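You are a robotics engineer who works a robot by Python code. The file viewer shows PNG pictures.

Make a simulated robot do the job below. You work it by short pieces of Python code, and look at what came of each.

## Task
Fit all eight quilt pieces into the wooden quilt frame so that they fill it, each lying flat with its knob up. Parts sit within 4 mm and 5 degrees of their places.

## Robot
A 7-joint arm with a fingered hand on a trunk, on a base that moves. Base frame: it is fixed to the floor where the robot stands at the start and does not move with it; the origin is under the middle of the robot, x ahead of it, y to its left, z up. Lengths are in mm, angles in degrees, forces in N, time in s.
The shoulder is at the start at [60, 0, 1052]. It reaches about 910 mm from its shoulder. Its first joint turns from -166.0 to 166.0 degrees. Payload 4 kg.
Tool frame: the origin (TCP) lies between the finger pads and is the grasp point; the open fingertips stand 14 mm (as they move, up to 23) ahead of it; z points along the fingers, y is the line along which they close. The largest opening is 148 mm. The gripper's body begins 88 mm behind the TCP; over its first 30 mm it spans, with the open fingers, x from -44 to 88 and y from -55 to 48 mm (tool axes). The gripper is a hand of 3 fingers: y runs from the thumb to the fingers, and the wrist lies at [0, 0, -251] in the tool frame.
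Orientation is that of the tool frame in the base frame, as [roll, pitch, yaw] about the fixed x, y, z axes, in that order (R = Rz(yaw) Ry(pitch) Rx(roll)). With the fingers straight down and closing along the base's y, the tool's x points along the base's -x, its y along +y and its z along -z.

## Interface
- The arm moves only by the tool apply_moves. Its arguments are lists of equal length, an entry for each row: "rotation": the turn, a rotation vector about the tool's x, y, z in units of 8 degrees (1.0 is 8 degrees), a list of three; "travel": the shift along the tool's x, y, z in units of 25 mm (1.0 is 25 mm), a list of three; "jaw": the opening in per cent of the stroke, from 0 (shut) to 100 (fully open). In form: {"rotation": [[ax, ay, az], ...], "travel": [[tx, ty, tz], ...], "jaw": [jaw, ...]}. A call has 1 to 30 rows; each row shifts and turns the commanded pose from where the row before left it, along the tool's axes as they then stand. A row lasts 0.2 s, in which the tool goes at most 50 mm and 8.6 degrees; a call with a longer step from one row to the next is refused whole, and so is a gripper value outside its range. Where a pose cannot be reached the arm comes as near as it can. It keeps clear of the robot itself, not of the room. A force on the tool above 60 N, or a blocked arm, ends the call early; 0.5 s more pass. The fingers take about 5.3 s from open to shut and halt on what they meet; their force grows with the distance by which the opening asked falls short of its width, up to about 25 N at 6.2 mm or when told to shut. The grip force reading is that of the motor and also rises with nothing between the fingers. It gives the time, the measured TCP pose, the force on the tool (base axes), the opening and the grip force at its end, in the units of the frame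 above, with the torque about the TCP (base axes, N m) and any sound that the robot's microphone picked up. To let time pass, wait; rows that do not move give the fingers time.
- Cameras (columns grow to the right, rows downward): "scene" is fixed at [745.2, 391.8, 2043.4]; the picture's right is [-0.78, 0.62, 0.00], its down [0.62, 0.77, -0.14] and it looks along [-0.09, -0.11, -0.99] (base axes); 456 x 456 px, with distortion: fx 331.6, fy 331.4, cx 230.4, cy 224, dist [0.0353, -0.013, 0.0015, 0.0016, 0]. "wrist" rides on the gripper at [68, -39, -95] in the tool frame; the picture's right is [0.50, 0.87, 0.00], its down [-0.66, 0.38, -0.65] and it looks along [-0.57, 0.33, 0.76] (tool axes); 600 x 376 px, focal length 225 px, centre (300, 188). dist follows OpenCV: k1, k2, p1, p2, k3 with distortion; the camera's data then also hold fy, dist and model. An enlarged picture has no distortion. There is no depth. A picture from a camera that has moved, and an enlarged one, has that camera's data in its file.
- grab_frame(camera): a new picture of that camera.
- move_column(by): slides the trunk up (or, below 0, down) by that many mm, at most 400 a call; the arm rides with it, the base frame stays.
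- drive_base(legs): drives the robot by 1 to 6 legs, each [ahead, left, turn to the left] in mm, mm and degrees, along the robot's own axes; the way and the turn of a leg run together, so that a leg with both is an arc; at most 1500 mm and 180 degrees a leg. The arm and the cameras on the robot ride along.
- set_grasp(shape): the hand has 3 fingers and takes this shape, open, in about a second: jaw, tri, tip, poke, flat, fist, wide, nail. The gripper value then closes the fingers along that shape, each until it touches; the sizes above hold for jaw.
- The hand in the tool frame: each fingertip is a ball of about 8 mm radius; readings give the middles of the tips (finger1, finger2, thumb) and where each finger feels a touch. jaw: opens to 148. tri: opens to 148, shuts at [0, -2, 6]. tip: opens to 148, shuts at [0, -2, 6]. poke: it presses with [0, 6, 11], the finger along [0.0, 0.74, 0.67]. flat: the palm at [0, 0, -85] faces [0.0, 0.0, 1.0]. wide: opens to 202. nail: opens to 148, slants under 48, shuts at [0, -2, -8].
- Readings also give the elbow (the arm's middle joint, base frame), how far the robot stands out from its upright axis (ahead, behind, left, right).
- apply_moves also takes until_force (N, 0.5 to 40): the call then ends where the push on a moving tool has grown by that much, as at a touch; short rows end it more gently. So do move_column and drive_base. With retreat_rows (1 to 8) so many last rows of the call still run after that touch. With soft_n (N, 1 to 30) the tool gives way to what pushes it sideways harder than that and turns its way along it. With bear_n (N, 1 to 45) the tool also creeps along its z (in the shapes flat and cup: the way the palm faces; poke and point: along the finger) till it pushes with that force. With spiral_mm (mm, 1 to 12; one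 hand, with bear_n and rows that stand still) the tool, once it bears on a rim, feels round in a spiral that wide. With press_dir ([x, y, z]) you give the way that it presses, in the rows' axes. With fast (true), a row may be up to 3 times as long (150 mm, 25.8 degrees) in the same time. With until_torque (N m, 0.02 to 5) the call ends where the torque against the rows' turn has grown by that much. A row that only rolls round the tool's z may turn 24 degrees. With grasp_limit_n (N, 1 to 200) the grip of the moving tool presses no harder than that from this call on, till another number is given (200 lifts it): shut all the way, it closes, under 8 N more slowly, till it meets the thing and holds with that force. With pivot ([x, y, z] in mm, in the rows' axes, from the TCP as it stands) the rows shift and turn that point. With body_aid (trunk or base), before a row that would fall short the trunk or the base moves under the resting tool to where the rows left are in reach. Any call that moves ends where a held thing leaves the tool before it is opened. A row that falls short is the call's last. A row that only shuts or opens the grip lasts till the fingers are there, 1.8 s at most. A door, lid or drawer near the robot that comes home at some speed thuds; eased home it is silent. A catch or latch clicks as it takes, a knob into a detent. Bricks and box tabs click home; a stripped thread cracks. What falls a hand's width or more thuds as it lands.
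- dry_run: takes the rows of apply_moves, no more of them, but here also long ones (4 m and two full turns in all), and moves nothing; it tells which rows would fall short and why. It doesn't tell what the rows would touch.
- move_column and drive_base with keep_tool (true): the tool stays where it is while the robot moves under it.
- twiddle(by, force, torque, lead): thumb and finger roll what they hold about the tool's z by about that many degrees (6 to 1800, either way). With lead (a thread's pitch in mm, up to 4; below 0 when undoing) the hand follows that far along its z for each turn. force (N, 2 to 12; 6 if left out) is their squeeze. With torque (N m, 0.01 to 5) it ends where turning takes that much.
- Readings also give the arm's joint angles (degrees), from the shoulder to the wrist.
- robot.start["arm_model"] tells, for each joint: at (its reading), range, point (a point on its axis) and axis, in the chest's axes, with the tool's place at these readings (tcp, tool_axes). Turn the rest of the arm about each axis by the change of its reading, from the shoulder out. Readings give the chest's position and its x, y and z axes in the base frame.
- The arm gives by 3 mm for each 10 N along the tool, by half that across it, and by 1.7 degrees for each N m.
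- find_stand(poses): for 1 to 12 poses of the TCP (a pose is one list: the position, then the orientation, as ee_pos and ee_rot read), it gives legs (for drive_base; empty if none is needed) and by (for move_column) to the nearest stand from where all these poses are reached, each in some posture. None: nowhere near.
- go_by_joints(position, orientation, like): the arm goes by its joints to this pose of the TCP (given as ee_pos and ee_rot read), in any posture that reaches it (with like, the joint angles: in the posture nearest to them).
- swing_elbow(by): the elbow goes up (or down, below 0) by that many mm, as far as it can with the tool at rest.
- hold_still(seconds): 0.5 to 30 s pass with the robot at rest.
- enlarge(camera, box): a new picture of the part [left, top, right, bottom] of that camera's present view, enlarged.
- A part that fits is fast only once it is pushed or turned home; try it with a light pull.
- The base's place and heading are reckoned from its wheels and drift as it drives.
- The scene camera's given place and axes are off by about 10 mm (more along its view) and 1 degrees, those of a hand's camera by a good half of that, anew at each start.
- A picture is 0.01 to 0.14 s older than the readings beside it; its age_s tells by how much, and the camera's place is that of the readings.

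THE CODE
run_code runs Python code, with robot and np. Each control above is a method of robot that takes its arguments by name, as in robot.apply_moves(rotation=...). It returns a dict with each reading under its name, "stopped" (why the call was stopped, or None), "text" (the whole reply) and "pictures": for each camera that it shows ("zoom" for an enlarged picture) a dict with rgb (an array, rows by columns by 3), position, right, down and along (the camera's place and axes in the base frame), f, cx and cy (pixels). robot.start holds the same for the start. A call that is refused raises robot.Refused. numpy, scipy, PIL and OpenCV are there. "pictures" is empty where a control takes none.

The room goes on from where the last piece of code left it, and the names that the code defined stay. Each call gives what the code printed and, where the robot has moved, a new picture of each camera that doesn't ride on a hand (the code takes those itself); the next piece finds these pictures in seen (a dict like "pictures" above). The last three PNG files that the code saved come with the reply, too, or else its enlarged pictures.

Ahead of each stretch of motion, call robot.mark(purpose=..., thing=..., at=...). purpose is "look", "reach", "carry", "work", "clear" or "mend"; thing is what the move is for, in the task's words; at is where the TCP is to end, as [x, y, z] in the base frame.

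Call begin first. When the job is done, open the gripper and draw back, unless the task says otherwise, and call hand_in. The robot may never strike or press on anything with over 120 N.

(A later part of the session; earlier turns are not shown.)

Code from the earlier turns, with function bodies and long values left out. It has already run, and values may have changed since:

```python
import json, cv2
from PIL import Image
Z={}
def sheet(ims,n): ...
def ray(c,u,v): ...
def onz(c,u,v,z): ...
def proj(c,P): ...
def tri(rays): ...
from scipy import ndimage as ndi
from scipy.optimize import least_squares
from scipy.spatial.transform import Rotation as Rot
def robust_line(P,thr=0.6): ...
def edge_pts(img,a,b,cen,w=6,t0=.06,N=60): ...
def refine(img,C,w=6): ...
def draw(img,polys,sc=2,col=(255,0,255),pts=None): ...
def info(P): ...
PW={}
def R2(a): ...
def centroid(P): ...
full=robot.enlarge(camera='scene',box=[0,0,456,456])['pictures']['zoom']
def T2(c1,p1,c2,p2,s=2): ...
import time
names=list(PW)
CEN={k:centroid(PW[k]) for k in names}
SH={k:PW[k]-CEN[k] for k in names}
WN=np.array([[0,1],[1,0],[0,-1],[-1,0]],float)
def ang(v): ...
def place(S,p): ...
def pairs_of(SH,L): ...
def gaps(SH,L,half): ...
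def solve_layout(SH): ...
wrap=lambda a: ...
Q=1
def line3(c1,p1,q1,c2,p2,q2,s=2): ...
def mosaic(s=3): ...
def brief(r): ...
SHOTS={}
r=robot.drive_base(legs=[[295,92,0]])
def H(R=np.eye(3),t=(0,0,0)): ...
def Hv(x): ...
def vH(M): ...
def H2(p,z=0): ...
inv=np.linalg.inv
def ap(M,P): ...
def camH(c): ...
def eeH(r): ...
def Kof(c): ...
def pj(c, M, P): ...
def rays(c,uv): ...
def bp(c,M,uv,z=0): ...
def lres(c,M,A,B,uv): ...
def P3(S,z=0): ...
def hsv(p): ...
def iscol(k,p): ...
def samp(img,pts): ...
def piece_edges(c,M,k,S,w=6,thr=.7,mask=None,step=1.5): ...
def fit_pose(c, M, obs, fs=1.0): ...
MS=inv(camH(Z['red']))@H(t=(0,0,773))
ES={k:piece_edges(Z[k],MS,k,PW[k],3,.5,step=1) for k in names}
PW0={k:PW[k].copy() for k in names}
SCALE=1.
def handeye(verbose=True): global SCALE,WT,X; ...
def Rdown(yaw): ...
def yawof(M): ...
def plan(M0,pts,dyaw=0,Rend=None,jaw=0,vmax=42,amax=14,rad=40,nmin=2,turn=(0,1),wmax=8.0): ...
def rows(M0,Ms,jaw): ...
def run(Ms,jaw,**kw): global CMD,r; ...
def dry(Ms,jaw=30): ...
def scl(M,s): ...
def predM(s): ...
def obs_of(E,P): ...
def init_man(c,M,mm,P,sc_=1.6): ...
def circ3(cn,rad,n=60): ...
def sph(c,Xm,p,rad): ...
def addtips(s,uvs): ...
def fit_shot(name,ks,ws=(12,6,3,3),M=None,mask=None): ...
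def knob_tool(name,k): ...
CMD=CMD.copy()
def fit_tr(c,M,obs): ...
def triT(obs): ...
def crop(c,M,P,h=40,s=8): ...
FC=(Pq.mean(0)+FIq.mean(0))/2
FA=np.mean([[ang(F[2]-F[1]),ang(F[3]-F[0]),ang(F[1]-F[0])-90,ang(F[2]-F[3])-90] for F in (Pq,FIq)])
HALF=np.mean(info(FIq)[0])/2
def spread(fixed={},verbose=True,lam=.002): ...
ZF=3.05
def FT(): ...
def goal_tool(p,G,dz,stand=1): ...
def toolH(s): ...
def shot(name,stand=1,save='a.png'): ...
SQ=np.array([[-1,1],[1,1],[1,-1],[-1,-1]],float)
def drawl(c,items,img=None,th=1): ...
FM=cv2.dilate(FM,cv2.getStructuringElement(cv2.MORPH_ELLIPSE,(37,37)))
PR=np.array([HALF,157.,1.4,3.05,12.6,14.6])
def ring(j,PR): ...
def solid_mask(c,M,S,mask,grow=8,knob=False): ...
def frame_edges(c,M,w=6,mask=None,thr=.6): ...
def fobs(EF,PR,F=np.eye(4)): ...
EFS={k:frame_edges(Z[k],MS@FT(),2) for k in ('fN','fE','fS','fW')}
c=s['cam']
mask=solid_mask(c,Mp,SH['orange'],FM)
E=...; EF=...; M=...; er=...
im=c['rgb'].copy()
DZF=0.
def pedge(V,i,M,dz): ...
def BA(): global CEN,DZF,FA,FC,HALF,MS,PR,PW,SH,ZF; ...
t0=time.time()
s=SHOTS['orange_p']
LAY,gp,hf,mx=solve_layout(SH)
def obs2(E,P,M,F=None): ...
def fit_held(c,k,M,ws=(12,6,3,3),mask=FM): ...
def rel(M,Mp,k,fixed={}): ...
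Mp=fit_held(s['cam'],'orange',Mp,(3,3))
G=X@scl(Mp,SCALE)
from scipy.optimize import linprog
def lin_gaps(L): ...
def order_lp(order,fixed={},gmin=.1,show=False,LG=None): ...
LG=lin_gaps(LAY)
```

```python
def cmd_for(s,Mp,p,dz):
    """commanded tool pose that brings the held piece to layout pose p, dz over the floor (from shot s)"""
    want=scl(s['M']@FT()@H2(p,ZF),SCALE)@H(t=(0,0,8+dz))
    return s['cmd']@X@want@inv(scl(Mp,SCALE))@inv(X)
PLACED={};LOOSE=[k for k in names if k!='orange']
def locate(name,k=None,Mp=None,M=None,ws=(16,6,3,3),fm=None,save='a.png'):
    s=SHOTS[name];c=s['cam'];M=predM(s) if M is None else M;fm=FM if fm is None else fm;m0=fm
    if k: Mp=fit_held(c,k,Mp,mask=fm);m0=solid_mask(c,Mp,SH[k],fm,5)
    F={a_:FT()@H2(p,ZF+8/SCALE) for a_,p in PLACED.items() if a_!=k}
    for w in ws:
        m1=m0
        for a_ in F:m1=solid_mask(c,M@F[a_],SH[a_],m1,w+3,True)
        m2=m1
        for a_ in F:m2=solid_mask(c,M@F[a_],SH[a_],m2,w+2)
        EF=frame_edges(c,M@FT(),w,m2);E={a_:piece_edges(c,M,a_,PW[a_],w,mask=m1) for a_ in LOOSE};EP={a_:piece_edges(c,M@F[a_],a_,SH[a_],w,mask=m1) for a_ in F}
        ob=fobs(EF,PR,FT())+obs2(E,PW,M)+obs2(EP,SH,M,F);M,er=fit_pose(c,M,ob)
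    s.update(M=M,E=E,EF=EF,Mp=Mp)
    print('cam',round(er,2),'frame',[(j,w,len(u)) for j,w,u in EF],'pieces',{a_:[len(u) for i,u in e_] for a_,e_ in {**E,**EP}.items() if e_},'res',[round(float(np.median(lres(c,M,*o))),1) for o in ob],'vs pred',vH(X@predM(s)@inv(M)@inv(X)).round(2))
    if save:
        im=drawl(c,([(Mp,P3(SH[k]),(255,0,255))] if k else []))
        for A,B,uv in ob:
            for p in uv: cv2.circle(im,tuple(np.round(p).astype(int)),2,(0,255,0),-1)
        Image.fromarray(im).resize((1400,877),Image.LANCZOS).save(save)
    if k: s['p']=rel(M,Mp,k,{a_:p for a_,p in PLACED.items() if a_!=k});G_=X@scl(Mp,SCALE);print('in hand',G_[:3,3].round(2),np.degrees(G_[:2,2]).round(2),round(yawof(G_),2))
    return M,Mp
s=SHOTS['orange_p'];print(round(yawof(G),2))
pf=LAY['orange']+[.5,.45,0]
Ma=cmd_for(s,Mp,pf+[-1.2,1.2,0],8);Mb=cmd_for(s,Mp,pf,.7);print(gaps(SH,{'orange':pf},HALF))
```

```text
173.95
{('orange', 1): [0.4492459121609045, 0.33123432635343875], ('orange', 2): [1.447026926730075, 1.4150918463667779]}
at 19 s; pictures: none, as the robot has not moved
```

```python
for o in ['teal yellow blue red','teal blue yellow red','teal yellow red blue','teal red yellow blue']:
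    print(o);order_lp(('orange pink green purple '+o).split(),LG=LG,show=True)
```

```text
teal yellow blue red
{'orange': 2.0, 'pink': 2.0, 'green': 2.0, 'purple': 2.0, 'teal': 2.0, 'yellow': 1.23, 'blue': 1.23, 'red': 1.23}
   orange final [ 0.68 -0.47  0.04] insert [-6.    6.   -0.15]
   pink final [-0.85  0.25  0.03] insert [ 6.    6.   -0.15]
   green final [-0.9   0.76 -0.07] insert [ 6.   -3.22  0.07]
   purple final [-1.98 -0.77  0.12] insert [ 6.    1.11 -0.15]
   teal final [ 0.99 -0.97 -0.03] insert [-6.    6.   -0.15]
   yellow final [-1.26  0.91  0.01] insert [-0.41 -0.82 -0.05]
   blue final [-0.08 -0.8  -0.04] insert [-0.4   0.33 -0.04]
   red final [-1.52  0.02 -0.15] insert [-0.31  0.59  0.02]
teal blue yellow red
{'orange': 2.0, 'pink': 2.0, 'green': 2.0, 'purple': 2.0, 'teal': 2.0, 'blue': 1.23, 'yellow': 1.23, 'red': 1.23}
   orange final [ 0.68 -0.47  0.04] insert [-6.    6.   -0.15]
   pink final [-0.85  0.25  0.03] insert [ 6.    6.   -0.15]
   green final [-0.9   0.76 -0.07] insert [ 6.   -3.22  0.07]
   purple final [-1.98 -0.77  0.12] insert [ 6.    1.11 -0.15]
   teal final [ 0.99 -0.97 -0.03] insert [-6.    6.   -0.15]
   blue final [-0.08 -0.8  -0.04] insert [-0.4   0.33 -0.04]
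   yellow final [-1.26  0.91  0.01] insert [-0.41 -0.82 -0.05]
   red final [-1.52  0.02 -0.15] insert [-0.31  0.59  0.02]
teal yellow red blue
{'orange': 2.0, 'pink': 2.0, 'green': 2.0, 'purple': 2.0, 'teal': 2.0, 'yellow': 1.23, 'red': 1.23, 'blue': 1.23}
   orange final [ 0.68 -0.47  0.04] insert [-6.    6.   -0.15]
   pink final [-0.85  0.25  0.03] insert [ 6.    6.   -0.15]
   green final [-0.9   0.76 -0.07] insert [ 6.   -3.22  0.07]
   purple final [-1.98 -0.77  0.12] insert [ 6.    1.11 -0.15]
   teal final [ 0.99 -0.97 -0.03] insert [-6.    6.   -0.15]
   yellow final [-1.26  0.91  0.01] insert [-0.41 -0.82 -0.05]
   red final [-1.52  0.02 -0.15] insert [-0.31  0.59  0.02]
   blue final [-2.2  -0.79 -0.04] insert [-0.4   0.33 -0.04]
teal red yellow blue
{'orange': 2.0, 'pink': 2.0, 'green': 2.0, 'purple': 2.0, 'teal': 2.0, 'red': 1.54, 'yellow': 1.14, 'blue': 1.14}
   orange final [0.68 0.3  0.04] insert [-6.    6.   -0.15]
   pink final [-0.85 -0.73  0.03] insert [ 6.    6.   -0.15]
   green final [-0.9   0.76 -0.07] insert [ 6.   -4.2   0.07]
   purple final [-1.42 -0.77  0.12] insert [ 6.    1.11 -0.15]
   teal final [ 0.95 -0.23  0.01] insert [-6.    6.   -0.15]
   red final [-1.29 -1.14 -0.15] insert [-0.04 -0.13  0.15]
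   yellow final [-1.71 -1.88 -0.05] insert [-0.41 -0.2  -0.05]
   blue final [-1.65 -0.8  -0.04] insert [ 0.02  0.24 -0.04]
at 19 s; pictures: none, as the robot has not moved
```

```python
pf=LAY['orange']+[.55,-.35,0.04]
Ma=cmd_for(s,Mp,pf+[-1.8,1.5,0],6);Mb=cmd_for(s,Mp,pf,.5)
robot.mark(purpose='carry',thing='orange quilt piece',at=Mb[:3,3].tolist())
def lerp(A,B,t): return H(A[:3,:3]@Rot.from_rotvec(t*Rot.from_matrix(A[:3,:3].T@B[:3,:3]).as_rotvec()).as_matrix(),A[:3,3]+(B[:3,3]-A[:3,3])*t)
Ms=[lerp(CMD,Ma,t) for t in(.25,.62,1)]+[lerp(Ma,Mb,t) for t in(.5,.85,1)]
run(Ms,0,until_force=5);print(r.get('touch'))
s=shot('orange_d',save=None);M,Mp=locate('orange_d','orange',Mp)
```

```text
{'stopped': None, 'time_s': 20.9, 'ee_pos': [771.3, 480.8, 833.9], 'ee_rot': [-179.0, 0.1, -104.9], 'wrist_force': [-0.3, -0.9, 1.0], 'opening': 19.2, 'gripper_force': 12.3, 'fingertips': [[11.3, 6.6, 3.7], [-10.6, 5.7, 4.1], [-0.7, -13.9, 4.3]], 'joint angles': [-41.2, 61.8, 2.0, 71.2, -3.6, 46.5, -119.9], 'trunk travel left (down, up)': [-587.0, 3.0], 'robot x, y, heading': [288.9, 90.7, 0.5]}
meas-cmd [-0.72 -0.64  0.35] [-0.15 -0.08 -0.05]
[[6.3, 4.2, 5.0], [-5.9, 3.3, 3.5], [0.2, -8.7, 2.7]]
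orange 0.075 [(0, 140), (1, 67), (2, 41)]
cam 0.08 frame [(0, 0, 25), (3, 0, 14), (0, 1, 45), (3, 1, 98), (0, 2, 45), (4, 2, 35)] pieces {'yellow': [16], 'blue': [17, 33]} res [-0.0, 0.1, -0.1, 0.1, 0.1, -0.1, 0.1, 0.0, -0.0] vs pred [ 0.05  0.29 -0.85  0.12  0.06 -0.01]
orange vs nominal [ 0.7  -0.4   0.21] bottom over floor [1.3 0.8 1.  1.3] tilt [-0.03  0.19]
{'orange-1': [0.4, -0.1], 'orange-2': [0.7, 0.6]}
in hand [-0.86  0.01 13.54] [ 0.04 -0.91] 173.79
at 21 s; pictures: scene, a.png
```

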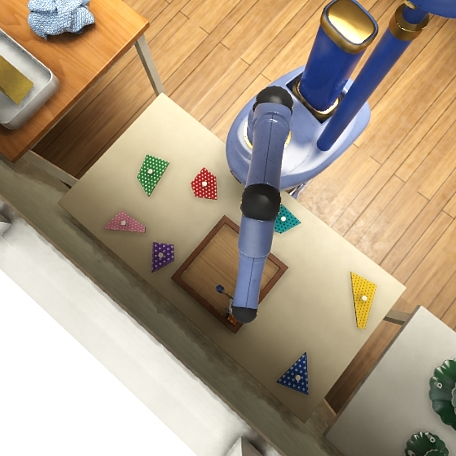

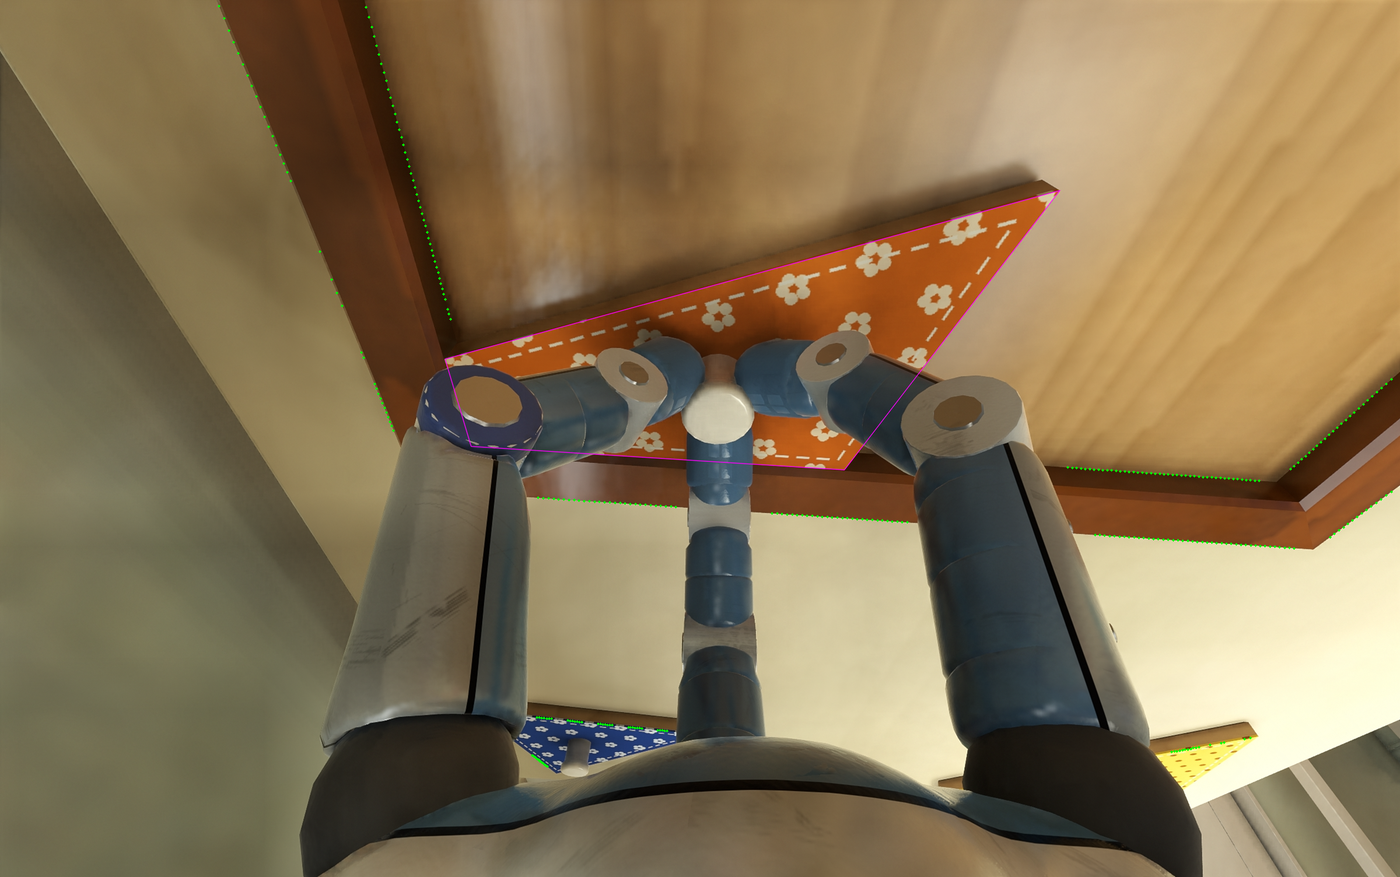

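```python
up=lambda M,dz:H(t=(0,0,dz))@M
robot.mark(purpose='clear',thing='orange quilt piece',at=up(CMD,2.5)[:3,3].tolist())
run([up(CMD,.4),up(CMD,1.4),up(CMD,2.5)],24);print(r.get('touch'))
FMO=cv2.dilate(FM,np.ones((25,121),np.uint8))
s=shot('orange_r',save=None);M,Mp=locate('orange_r','orange',Mp@H(t=(0,0,-3.5)),fm=FMO)
```

```text
{'stopped': None, 'time_s': 22.8, 'ee_pos': [770.1, 481.3, 836.3], 'ee_rot': [-179.0, 0.0, -104.9], 'wrist_force': [-0.7, -0.8, 0.1], 'opening': 32.4, 'gripper_force': 0.1, 'fingertips': [[12.7, 7.4, 2.5], [-12.7, 6.8, 2.1], [-0.4, -18.4, 2.4]], 'joint angles': [-41.2, 61.6, 2.1, 71.2, -3.6, 46.7, -119.9], 'trunk travel left (down, up)': [-587.0, 3.0], 'robot x, y, heading': [288.9, 90.7, 0.5]}
meas-cmd [-1.92 -0.14  0.25] [-0.25 -0.05 -0.05]
[[7.6, 2.4, 1.6], [-6.9, 3.3, 1.0], None]
orange 0.052 [(0, 160), (1, 52)]
cam 0.08 frame [(0, 0, 27), (3, 0, 16), (0, 1, 36), (3, 1, 62), (0, 2, 45), (4, 2, 39)] pieces {'yellow': [6], 'blue': [16]} res [-0.0, 0.1, -0.1, 0.1, 0.1, -0.1, -0.2, 0.0] vs pred [-0.18 -0.16 -0.41  0.09  0.06 -0.01]
orange vs nominal [ 0.35 -0.29  0.31] bottom over floor [-0.1 -0.3 -0.2 -0.1] tilt [-0.02  0.06]
{'orange-1': [0.8, 0.1], 'orange-2': [0.9, 0.7]}
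in hand [-0.41  0.11 17.06] [-0.01 -1.  ] 173.69
at 23 s; pictures: scene, a.png
```

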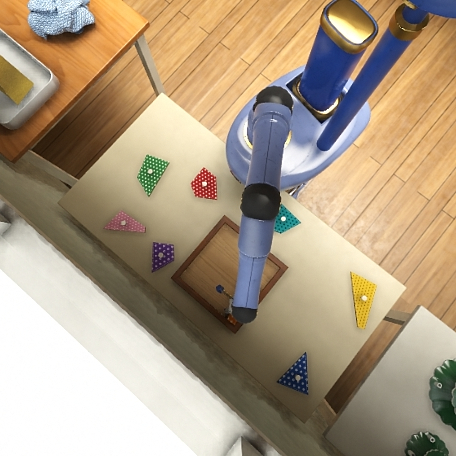

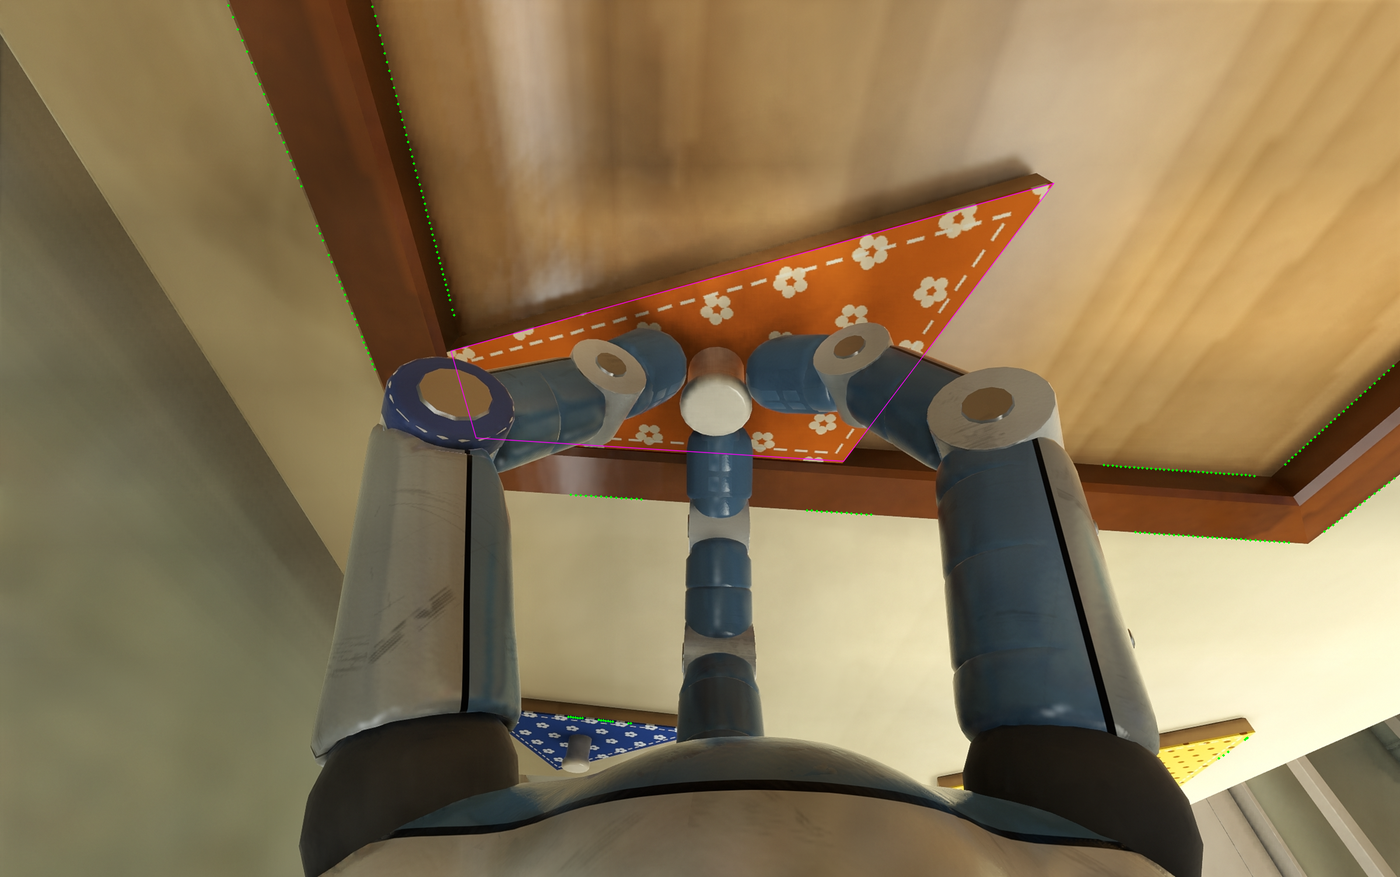

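```python
PLACED['orange']=s['p'].copy();handeye(False)
def knob_base(k,stand=1): return ap(WT[stand],np.r_[CEN[k]*SCALE,0])
def reach_plan(k,yaw,stand=1,zt=876,dz=19,via=[]):
    p0=CMD[:3,3];p=knob_base(k,stand)+[0,0,dz];dy=wrap(yaw-yawof(CMD))
    Ms=plan(CMD,[[p0[0],p0[1],zt]]+[[*v,zt] for v in via]+[[p[0],p[1],zt],p],dy,rad=22,amax=8,turn=(.06,.93));print(p.round(1),round(dy),len(Ms));return Ms,p
Ms,p=reach_plan('pink',200);print(np.array([m[:3,3] for m in Ms]).round(0).tolist());dry([CMD]+Ms,33)
for z in (1000,1100,1200): print(z,R2(-11.6)@onz(full,128,330,z)[:2])
print(R2(-11.6)@p[:2])
```

```text
[929.5 -14.1 826.8] -55 20
[[772.0, 481.0, 840.0], [772.0, 481.0, 851.0], [773.0, 477.0, 869.0], [781.0, 454.0, 876.0], [791.0, 422.0, 876.0], [803.0, 384.0, 876.0], [815.0, 346.0, 876.0], [828.0, 307.0, 876.0], [840.0, 268.0, 876.0], [852.0, 229.0, 876.0], [864.0, 191.0, 876.0], [877.0, 152.0, 876.0], [889.0, 113.0, 876.0], [901.0, 74.0, 876.0], [913.0, 36.0, 876.0], [924.0, 4.0, 876.0], [929.0, -13.0, 861.0], [929.0, -14.0, 842.0], [929.0, -14.0, 831.0], [929.0, -14.0, 827.0]]
21 every row is in reach
fingertips at the last pose, as now bent (base frame): [[911.0, -11.0, 824.0], [940.0, 0.0, 824.0], [936.0, -34.0, 823.0]]
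1000 [1134.68583875  103.25309169]
1100 [1103.44910948  115.77956517]
1200 [1072.2123802   128.30603865]
[ 907.63970264 -200.66488877]
at 23 s; pictures: scene
```

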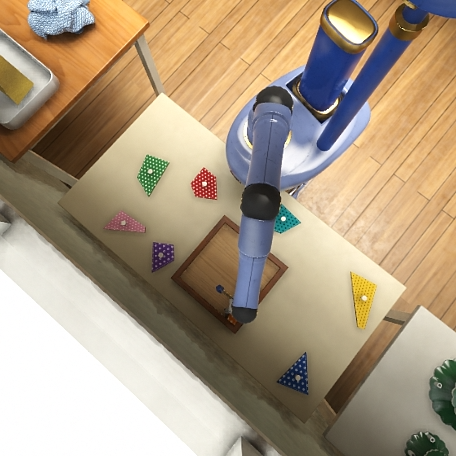

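```python
robot.mark(purpose='clear',thing='orange quilt piece',at=up(CMD,26)[:3,3].tolist())
run([CMD]+[up(CMD,z) for z in (4,13,22,26)],34);print(r.get('touch'))
FMO=cv2.dilate(FM,np.ones((81,201),np.uint8))
s=shot('orange_u',save=None);M,Mp=locate('orange_u','orange',predM(s)@FT()@H2(PLACED['orange'],ZF+8/SCALE),fm=FMO);PLACED['orange']=s['p'].copy()
```

```text
{'stopped': None, 'time_s': 24.7, 'ee_pos': [771.2, 479.5, 862.8], 'ee_rot': [-178.9, 0.1, -104.9], 'wrist_force': [0.3, 0.9, 0.2], 'opening': 50.1, 'gripper_force': 0.0, 'fingertips': [[29.3, 18.0, 6.0], [-29.5, 16.2, 5.8], [0.4, -32.9, 6.3]], 'joint angles': [-40.8, 58.4, 2.4, 72.3, -3.8, 48.7, -120.0], 'trunk travel left (down, up)': [-587.0, 3.0], 'robot x, y, heading': [288.9, 90.7, 0.5]}
meas-cmd [-0.82 -1.94  0.75] [-0.17 -0.18 -0.05]
None
orange 0.052 [(0, 177), (1, 50), (3, 6)]
cam 0.06 frame [(0, 0, 46), (3, 0, 33), (0, 1, 18), (4, 1, 20), (0, 2, 48), (4, 2, 48)] pieces {} res [-0.0, 0.0, -0.2, 0.2, -0.1, 0.0] vs pred [ 0.93 -1.22 -0.44  0.02 -0.01  0.01]
orange vs nominal [ 0.07 -1.15  0.35] bottom over floor [0.8 1.  1.1 0.9] tilt [-0.05 -0.11]
{'orange-1': [1.2, 0.3], 'orange-2': [0.1, -0.2]}
in hand [-1.84  1.45 42.18] [-0.2  -1.16] 173.64
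at 25 s; pictures: scene, a.png
```

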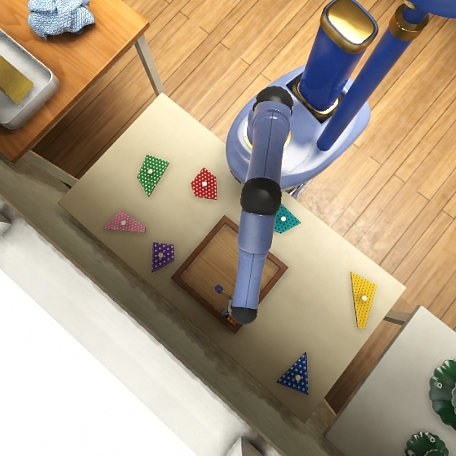

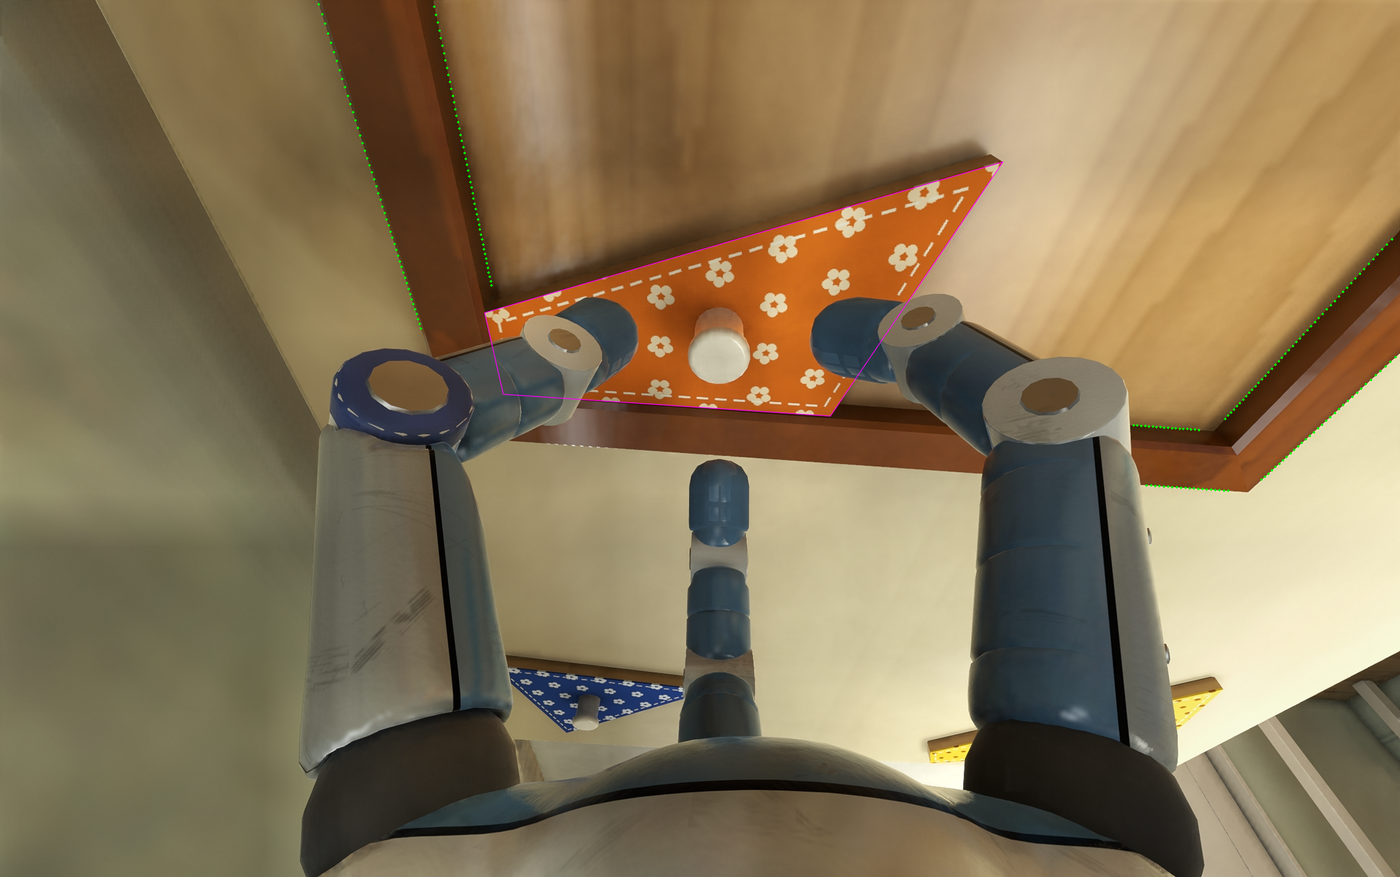

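```python
SHOTS['orange_u']['noba']=True
Ms,p=reach_plan('pink',200)
robot.mark(purpose='reach',thing='pink quilt piece',at=p.tolist())
run(Ms,[34]*8+[25]*(len(Ms)-8));print(r.get('touch'))
s=shot('pink_g')
def scene_tile(P,h=38):
    q=pj(full,MS,P)[0];u,v=float(np.clip(q[0],h,456-h)),float(np.clip(q[1],h,456-h));return robot.enlarge(camera='scene',box=[u-h,v-h,u+h,v+h])['pictures']['zoom']
def fit_planar(c,M,k,p,ws=(5,3,2),mask=None,thr=.5):
    for w in ws:
        E=piece_edges(c,M@FT()@H2(p,ZF+8/SCALE),k,SH[k],w,thr,mask=mask,step=.8);V=P3(SH[k])
        f=lambda x:np.concatenate([lres(c,M@FT()@H2(x,ZF+8/SCALE),V[i],V[(i+1)%len(V)],uv)-x[3] for i,uv in E]+[[x[3]*3]])
        r_=least_squares(f,np.r_[p,0],loss='soft_l1',f_scale=.3);p=r_.x[:3]
    print(k,'vs nominal',(p-LAY[k]).round(2),'err',np.median(np.abs(r_.fun)).round(2),'bias',r_.x[3].round(2),[(i,len(u)) for i,u in E]);return p
def scene_check(ks=None,update=True,save='b.png'):
    for k in ks or list(PLACED):
        V=ap(FT()@H2(PLACED[k],ZF+8),P3(SH[k]));c=scene_tile((V.max(0)+V.min(0))/2);p=fit_planar(c,MS,k,PLACED[k])
        if update:PLACED[k]=p
    print({f'{a_[0]}-{a_[1]}':np.round(v,1).tolist() for a_,v in gaps(SH,PLACED,HALF).items()})
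    c=scene_tile([*FC,10],62);EF=frame_edges(c,MS@FT(),2);print('frame res',[(j,w,round(float(np.median(lres(c,MS,*o))),1)) for (j,w,u),o in zip(EF,fobs(EF,PR,FT())) if j>2])
    Image.fromarray(cv2.resize(c['rgb'],None,fx=2,fy=2,interpolation=cv2.INTER_CUBIC)).save(save)
scene_check()
FMO=cv2.dilate(FM,np.ones((61,141),np.uint8))
def look_pick(name,k):
    s=SHOTS[name];c=s['cam'];M=predM(s)
    for w in (20,8,3):
        E={k:piece_edges(c,M,k,PW[k],w,step=1)};M,er=fit_tr(c,M,obs_of(E,PW))
    kt=ap(X@scl(M,SCALE),np.r_[CEN[k]*SCALE,0]);print(k,round(er,2),[(i,len(u)) for i,u in E[k]],'knob in tool',kt.round(2));s['M0']=M;return kt
kt=look_pick('pink_g','pink')
```

```text
[929.5 -14.1 826.8] -55 19
{'stopped': None, 'time_s': 28.9, 'ee_pos': [928.3, -14.1, 826.1], 'ee_rot': [-179.8, -0.1, -159.9], 'wrist_force': [0.3, -0.6, 0.7], 'opening': 37.2, 'gripper_force': 0.0, 'fingertips': [[21.9, 13.5, 6.2], [-23.8, 12.3, 6.6], [0.4, -27.6, 6.2]], 'joint angles': [6.2, 66.1, -8.3, 64.1, 9.5, 50.4, -125.2], 'trunk travel left (down, up)': [-587.0, 3.0], 'robot x, y, heading': [288.9, 90.7, 0.5]}
meas-cmd [-1.15 -0.04 -0.74] [-0.22  0.03  0.1 ]
None
orange vs nominal [ 0.24 -1.03  0.31] err 0.06 bias -0.07 [(0, 144), (1, 89), (2, 110), (3, 27)]
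{'orange-1': [0.9, 0.2], 'orange-2': [0.1, -0.1]}
frame res [(4, 0, 0.1), (4, 1, 0.0), (4, 2, 0.0), (4, 3, 0.1)]
pink 0.17 [(0, 47), (2, 15), (3, 15)] knob in tool [ 0.55 -0.83 17.88]
at 29 s; pictures: scene, a.png, b.png
```

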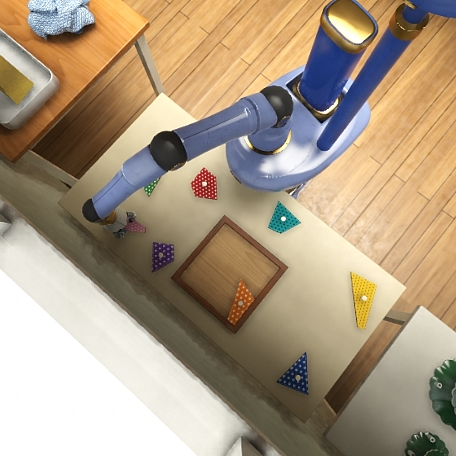

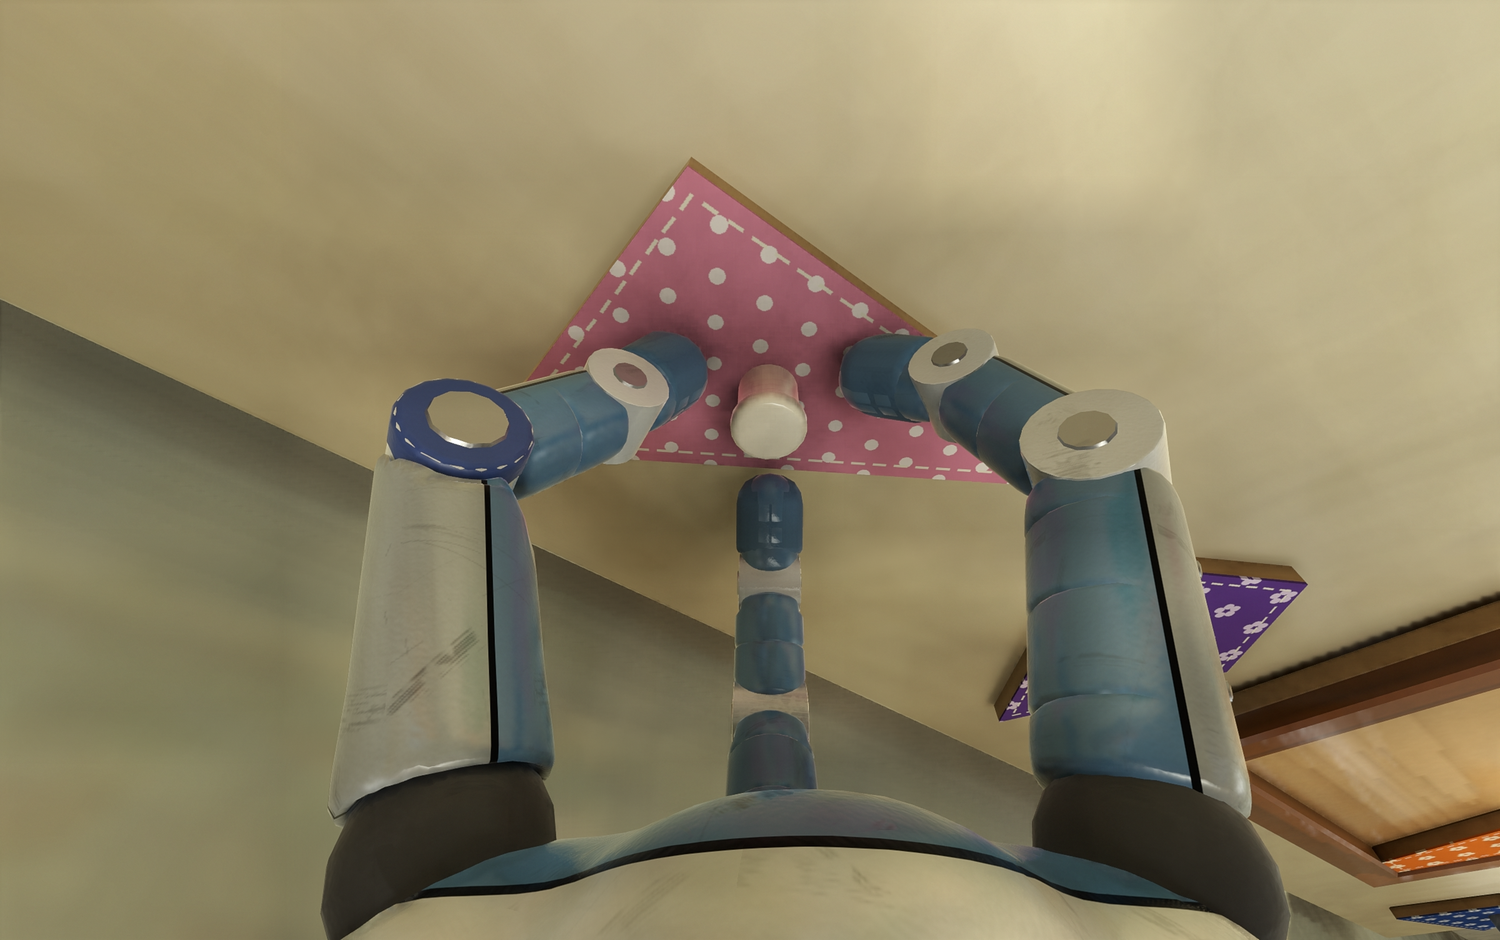

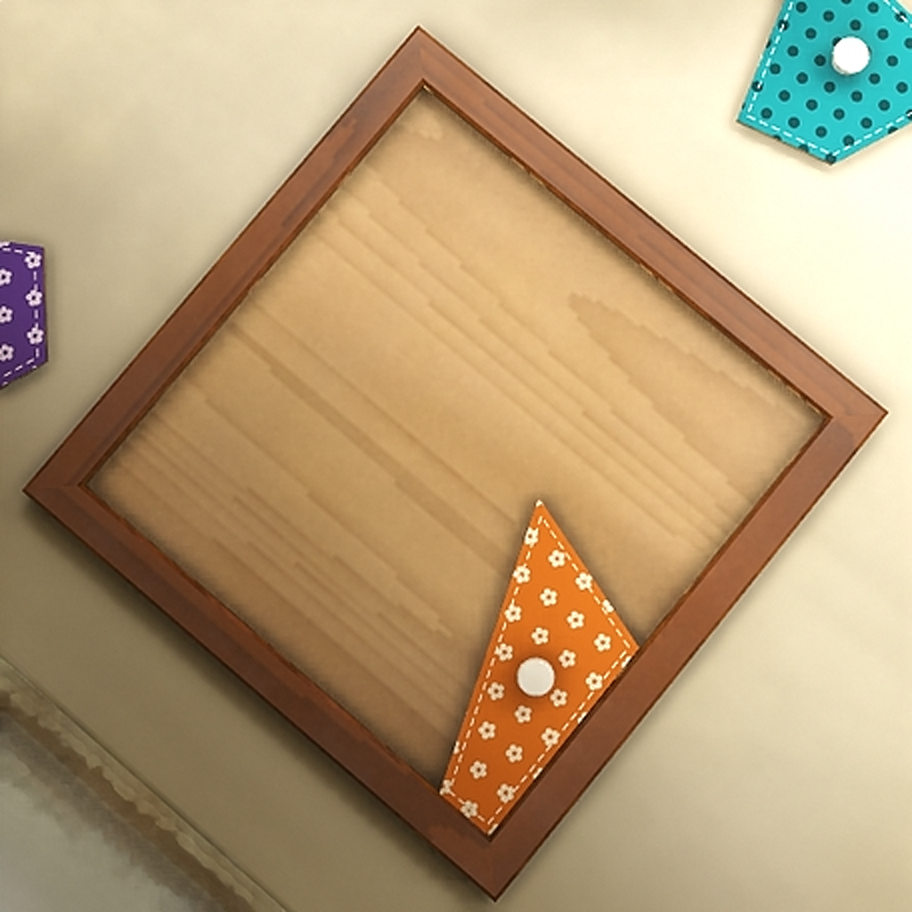

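```python
RES=.3
def rect(c,M,k):
    S=SH[k];lo=S.min(0)-3;hi=S.max(0)+3;gx,gy=np.meshgrid(np.arange(lo[0],hi[0],RES),np.arange(lo[1],hi[1],RES))
    uv=pj(c,M,np.c_[gx.ravel(),gy.ravel(),0*gx.ravel()]).reshape(*gx.shape,2).astype(np.float32)
    return cv2.remap(c['rgb'],uv[...,0],uv[...,1],cv2.INTER_CUBIC),uv,lo
CH={'orange':2,'green':0,'red':1,'pink':1,'purple':1,'teal':1,'yellow':1,'blue':0}
def tex_pts(c,M,k,mask,sr=5):
    T,_,lo=rect(Z[k],MS@H(t=(*CEN[k],0)),k);I,uv,_=rect(c,M,k)
    mask=solid_mask(c,M,SH[k],mask,6,True)
    bad=cv2.remap(mask,uv[...,0],uv[...,1],cv2.INTER_NEAREST,borderValue=1)
    ins=np.zeros(bad.shape,np.uint8);cv2.fillPoly(ins,[np.round((SH[k]-lo)/RES).astype(np.int32)],1);ins=cv2.erode(ins,np.ones((9,9),np.uint8));cv2.circle(ins,tuple(np.round(-lo/RES).astype(int)),int(17/RES),0,-1)
    ok=(ins>0)&(bad==0);T=T[...,CH[k]].astype(np.float32);I=cv2.GaussianBlur(I[...,CH[k]].astype(np.float32),(0,0),1.2);h=15;O=[];U=[]
    for y in range(h+sr,T.shape[0]-h-sr,12):
        for x in range(h+sr,T.shape[1]-h-sr,12):
            if not ok[y-h-1:y+h+2,x-h-1:x+h+2].all(): continue
            t=T[y-h:y+h+1,x-h:x+h+1];gy,gx=np.gradient(t);ev=np.linalg.eigvalsh([[(gx*gx).mean(),(gx*gy).mean()],[(gx*gy).mean(),(gy*gy).mean()]])
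            if ev[0]<.5*ev[1] or t.std()<12: continue
            m=cv2.matchTemplate(I[y-h-sr:y+h+sr+1,x-h-sr:x+h+sr+1],t,cv2.TM_CCOEFF_NORMED);j,i=np.unravel_index(m.argmax(),m.shape)
            if m[j,i]<.88 or min(i,j)==0 or max(i,j)==2*sr: continue
            dx=i-sr+.5*(m[j,i-1]-m[j,i+1])/(m[j,i-1]-2*m[j,i]+m[j,i+1]);dy=j-sr+.5*(m[j-1,i]-m[j+1,i])/(m[j-1,i]-2*m[j,i]+m[j+1,i])
            O.append([*(lo+RES*np.array([x,y])),0]);U.append([*(lo+RES*np.array([x+dx,y+dy])),0])
    return (np.array(O),pj(c,M,np.array(U))) if O else (np.zeros((0,3)),np.zeros((0,2)))
def fit_held(c,k,M,ws=(14,6,3,3),mask=None):
    mask=FM if mask is None else mask
    for it,w in enumerate(ws):
        E={k:piece_edges(c,M,k,SH[k],w,mask=mask,step=.7)};ob=obs2(E,SH,M);O,U=tex_pts(c,M,k,mask,9 if w>5 else 4)
        f=lambda x:np.concatenate([lres(c,Hv(x)@M,A,B,uv)-.12 for A,B,uv in ob]+[x*1e-2,.5*(pj(c,Hv(x)@M,O)-U).ravel()])
        r_=least_squares(f,np.zeros(6),loss='soft_l1',f_scale=.5);M=Hv(r_.x)@M
    print(k,'edges',[(i,len(u),round(float(np.median(lres(c,M,*o))),2)) for (i,u),o in zip(E[k],ob)],'tex',len(O),np.median(np.abs(pj(c,M,O)-U)).round(2) if len(O) else None);return M
def coarse_held(c,k,M):
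    best=None;S=SH[k];P=np.vstack([np.linspace(S[i],S[(i+1)%len(S)],40) for i in range(len(S))]);n=P/np.linalg.norm(P,axis=1)[:,None]
    G_=X@scl(M,SCALE)
    for z in (13.4,15,16.5):
        G_[:3,3]=[-.6,0,z];M0=scl(inv(X)@G_,1/SCALE)
        for a_ in np.arange(-14,14.1,.5):
            M1=M0@H2([0,0,a_]);sc_=0
            for off,sg in((-1,1),(-2.5,1),(1.2,-1),(2.5,-1)):
                uv=np.clip(pj(c,M1,P3(P+n*off)),0,[2399,1503]).astype(int);sc_+=sg*(iscol(k,c['rgb'][uv[:,1],uv[:,0]])&(FM[uv[:,1],uv[:,0]]==0)).sum()
            if best is None or sc_>best[0]:best=(sc_,M1,a_,z)
    print('coarse',best[2:]);return best[1]
def grasp(k,kt,force,stand=1,zt=16.8):
    global Mp,G
    M1=CMD@H(t=(kt[0]+.6,kt[1],kt[2]-zt))
    run([M1,M1],[20,0],grasp_limit_n=force);print(r.get('touch'))
    s=shot(k+'_c',stand,None);c=s['cam'];Mp=fit_held(c,k,coarse_held(c,k,predM(s)@H(t=(*CEN[k],0))));G=X@scl(Mp,SCALE)
    print('in hand',G[:3,3].round(2),np.degrees(G[:2,2]).round(2),round(yawof(G),2));LOOSE.remove(k)
    Image.fromarray(drawl(c,[(Mp,P3(SH[k]),(0,255,255))])).resize((1200,752),Image.LANCZOS).save('a.png')
robot.mark(purpose='reach',thing='pink quilt piece',at=up(CMD,-1)[:3,3].tolist())
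grasp('pink',kt,6)
```

```text
{'stopped': None, 'time_s': 30.6, 'ee_pos': [929.7, -14.6, 826.5], 'ee_rot': [-179.8, -0.1, -159.9], 'wrist_force': [-0.3, 0.1, -0.6], 'opening': 14.9, 'gripper_force': 6.1, 'fingertips': [[10.1, 6.1, 5.3], [-11.4, 6.9, 4.7], [0.8, -13.4, 5.2]], 'joint angles': [6.3, 66.0, -8.2, 64.3, 9.5, 50.3, -125.3], 'trunk travel left (down, up)': [-587.0, 3.0], 'robot x, y, heading': [288.9, 90.7, 0.5]}
meas-cmd [1.04 0.64 0.74] [-0.22  0.03  0.1 ]
[[6.2, 3.1, 3.8], [-7.2, 3.4, 3.5], [0.8, -9.2, 3.7]]
coarse (1.0, 13.4)
pink edges [(0, 43, 0.13), (3, 25, 0.16)] tex 36 0.25
in hand [-1.87 -0.1  14.88] [0.38 0.44] -160.17
at 31 s; pictures: scene, a.png
```

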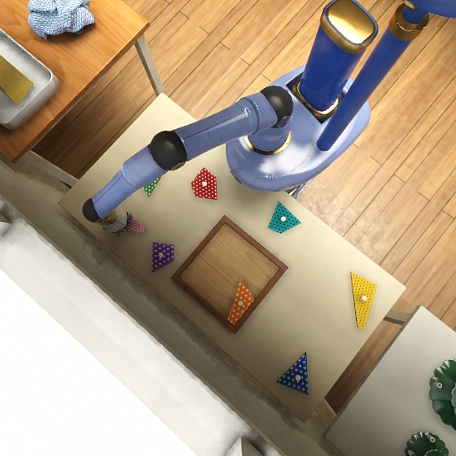

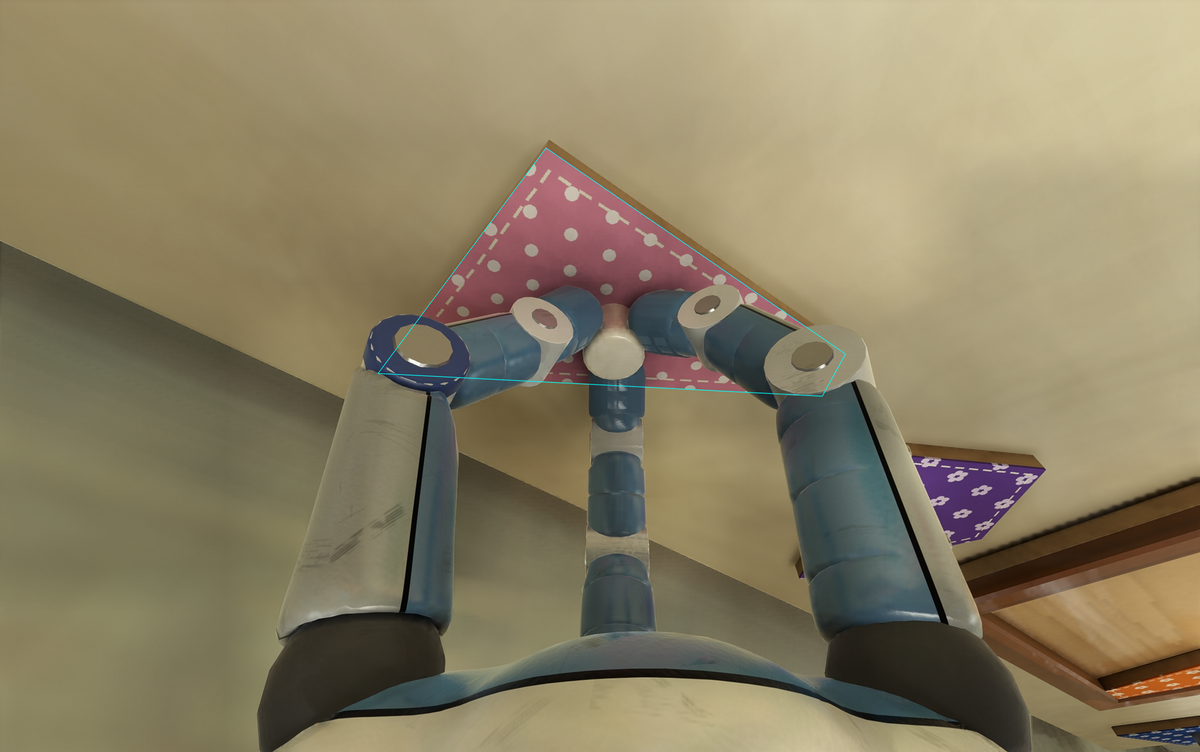

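```python
def piece_edges(c,M,k,S,w=6,thr=.7,mask=None,step=1.5):
    img=c['rgb'];Hh,Ww=img.shape[:2];V=P3(S);out=[]
    for i in range(len(V)):
        A,B=V[i],V[(i+1)%len(V)];l=np.linalg.norm(B-A);ts=np.arange(2,l-2,step)/l
        Pw=A+np.outer(ts,B-A);Pw=Pw[ap(M,Pw)[:,2]>20]
        if len(Pw)<6: continue
        base=pj(c,M,Pw);ok=(base[:,0]>w+3)&(base[:,0]<Ww-w-4)&(base[:,1]>w+3)&(base[:,1]<Hh-w-4);base=base[ok];Pw=Pw[ok]
        if mask is not None and len(base): ok=mask[base[:,1].astype(int),base[:,0].astype(int)]==0;base=base[ok];Pw=Pw[ok]
        if len(base)<6: continue
        dd=base[-1]-base[0];dd/=np.linalg.norm(dd);n=np.array([-dd[1],dd[0]])
        if n@(base[0]-pj(c,M,Pw[0]*.98+.02*V.mean(0))[0])<0:n=-n
        s=np.arange(-w-3,w+3.01,.25);pr=samp(img,base[:,None,:]+s[None,:,None]*n);m=iscol(k,pr);pts=[];d0,d1=(12,22) if k in('pink','purple','blue') else (18,34)
        for j in range(len(base)):
            idx=np.where(m[j,:-10])[0]
            if len(idx)<8: continue
            lo,hi=max(0,j-3),j+4
            mm=m[lo:hi].copy();mm[:,max(idx[0]+8,int(np.median(idx))):]=False
            col=np.median(pr[lo:hi][mm],0);dist=np.linalg.norm(pr[j]-col,axis=1)
            ok=np.where(dist<d0)[0]
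            if len(ok)<5 or ok[-1]>=len(s)-10: continue
            e_=ok[-1]
            if dist[max(0,e_-6):e_+1].max()>60: continue
            top=dist[e_:e_+10].max()
            if top<d1: continue
            h=top/2;kk=e_
            while dist[kk]<h:kk+=1
            pts.append(base[j]+n*(s[kk-1]+.25*np.clip((h-dist[kk-1])/(dist[kk]-dist[kk-1]+1e-9),0,1)))
        if len(pts)<6: continue
        _,_,Qq=robust_line(np.array(pts),thr)
        if len(Qq)>=8 and len(Qq)>.4*len(pts): out.append((i,Qq))
    return out
def carry(k,p,dz=15,stand=1,zt=884,via=[],go=True):
    global Mp,M,s
    Mg=goal_tool(p,G,dz,stand);dy=wrap(yawof(Mg)-yawof(CMD));p0=CMD[:3,3];p1=Mg[:3,3];print(p1.round(1),round(dy,1))
    Ms=plan(CMD,([[p0[0],p0[1],zt]] if p0[2]<zt-5 else [])+[[*v,zt] for v in via]+[[p1[0],p1[1],zt],p1],dy,Mg[:3,:3],rad=35,amax=8,turn=(.04,.97))
    t=robot.dry_run(**rows(CMD,Ms,0))['text'];print(len(Ms),t);assert t.startswith('every row')
    robot.mark(purpose='carry',thing=k+' quilt piece',at=p1.tolist());run(Ms,0)
    s=shot(k+'_p',stand,None);M,Mp=locate(k+'_p',k,Mp)
Mp=fit_held(SHOTS['pink_c']['cam'],'pink',Mp);G=X@scl(Mp,SCALE);print(G[:3,3].round(2),np.degrees(G[:2,2]).round(2),round(yawof(G),2))
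carry('pink',LAY['pink']+[1.5,1.5,0])
```

```text
pink edges [(0, 76, 0.1), (2, 41, 0.1), (3, 79, 0.18)] tex 36 0.34
[-1.7  -0.09 14.79] [-0.17  0.51] -160.23
[804.7 286.  849.2] -124.9
21 every row is in reach
fingertips at the last pose, as now bent (base frame): [[813.0, 294.0, 845.0], [808.0, 273.0, 845.0], [791.0, 290.0, 845.0]]
{'stopped': None, 'time_s': 35.2, 'ee_pos': [804.2, 285.9, 848.2], 'ee_rot': [179.3, 0.1, 75.0], 'wrist_force': [-0.6, 0.7, -1.0], 'opening': 13.9, 'gripper_force': 5.7, 'fingertips': [[10.6, 5.1, 6.3], [-11.3, 5.8, 5.2], [-1.0, -15.6, 4.7]], 'joint angles': [-47.1, 55.5, -34.4, 95.2, 42.7, 42.6, 7.5], 'trunk travel left (down, up)': [-587.0, 3.0], 'robot x, y, heading': [288.9, 90.7, 0.5]}
meas-cmd [-0.51 -0.12 -0.96] [ 0.   -0.26 -0.06]
pink edges [(0, 88, 0.1), (2, 41, 0.16), (3, 79, 0.14)] tex 36 0.2
cam 0.34 frame [(0, 0, 43), (3, 0, 25), (0, 2, 61), (4, 2, 58), (0, 3, 49), (3, 3, 97)] pieces {'green': [19, 41], 'red': [24, 59, 43, 20, 43], 'purple': [13, 29, 34]} res [-0.2, -0.1, -0.6, 0.7, 0.2, 0.3, -0.2, 0.4, -0.3, 0.5, -0.0, -0.1, 0.0, 0.9, 0.7, -0.4] vs pred [ 2.37 -1.85 -0.19 -0.    0.07  0.06]
pink vs nominal [ 4.32  3.03 -0.69] bottom over floor [14.4 13.7 13.9 16. ] tilt [ 0.61 -0.79]
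{'pink-2': [4.0, 4.4], 'pink-3': [4.3, 6.3]}
in hand [-1.94 -0.31 15.16] [0.82 1.01] -159.64
at 35 s; pictures: scene, a.png
```

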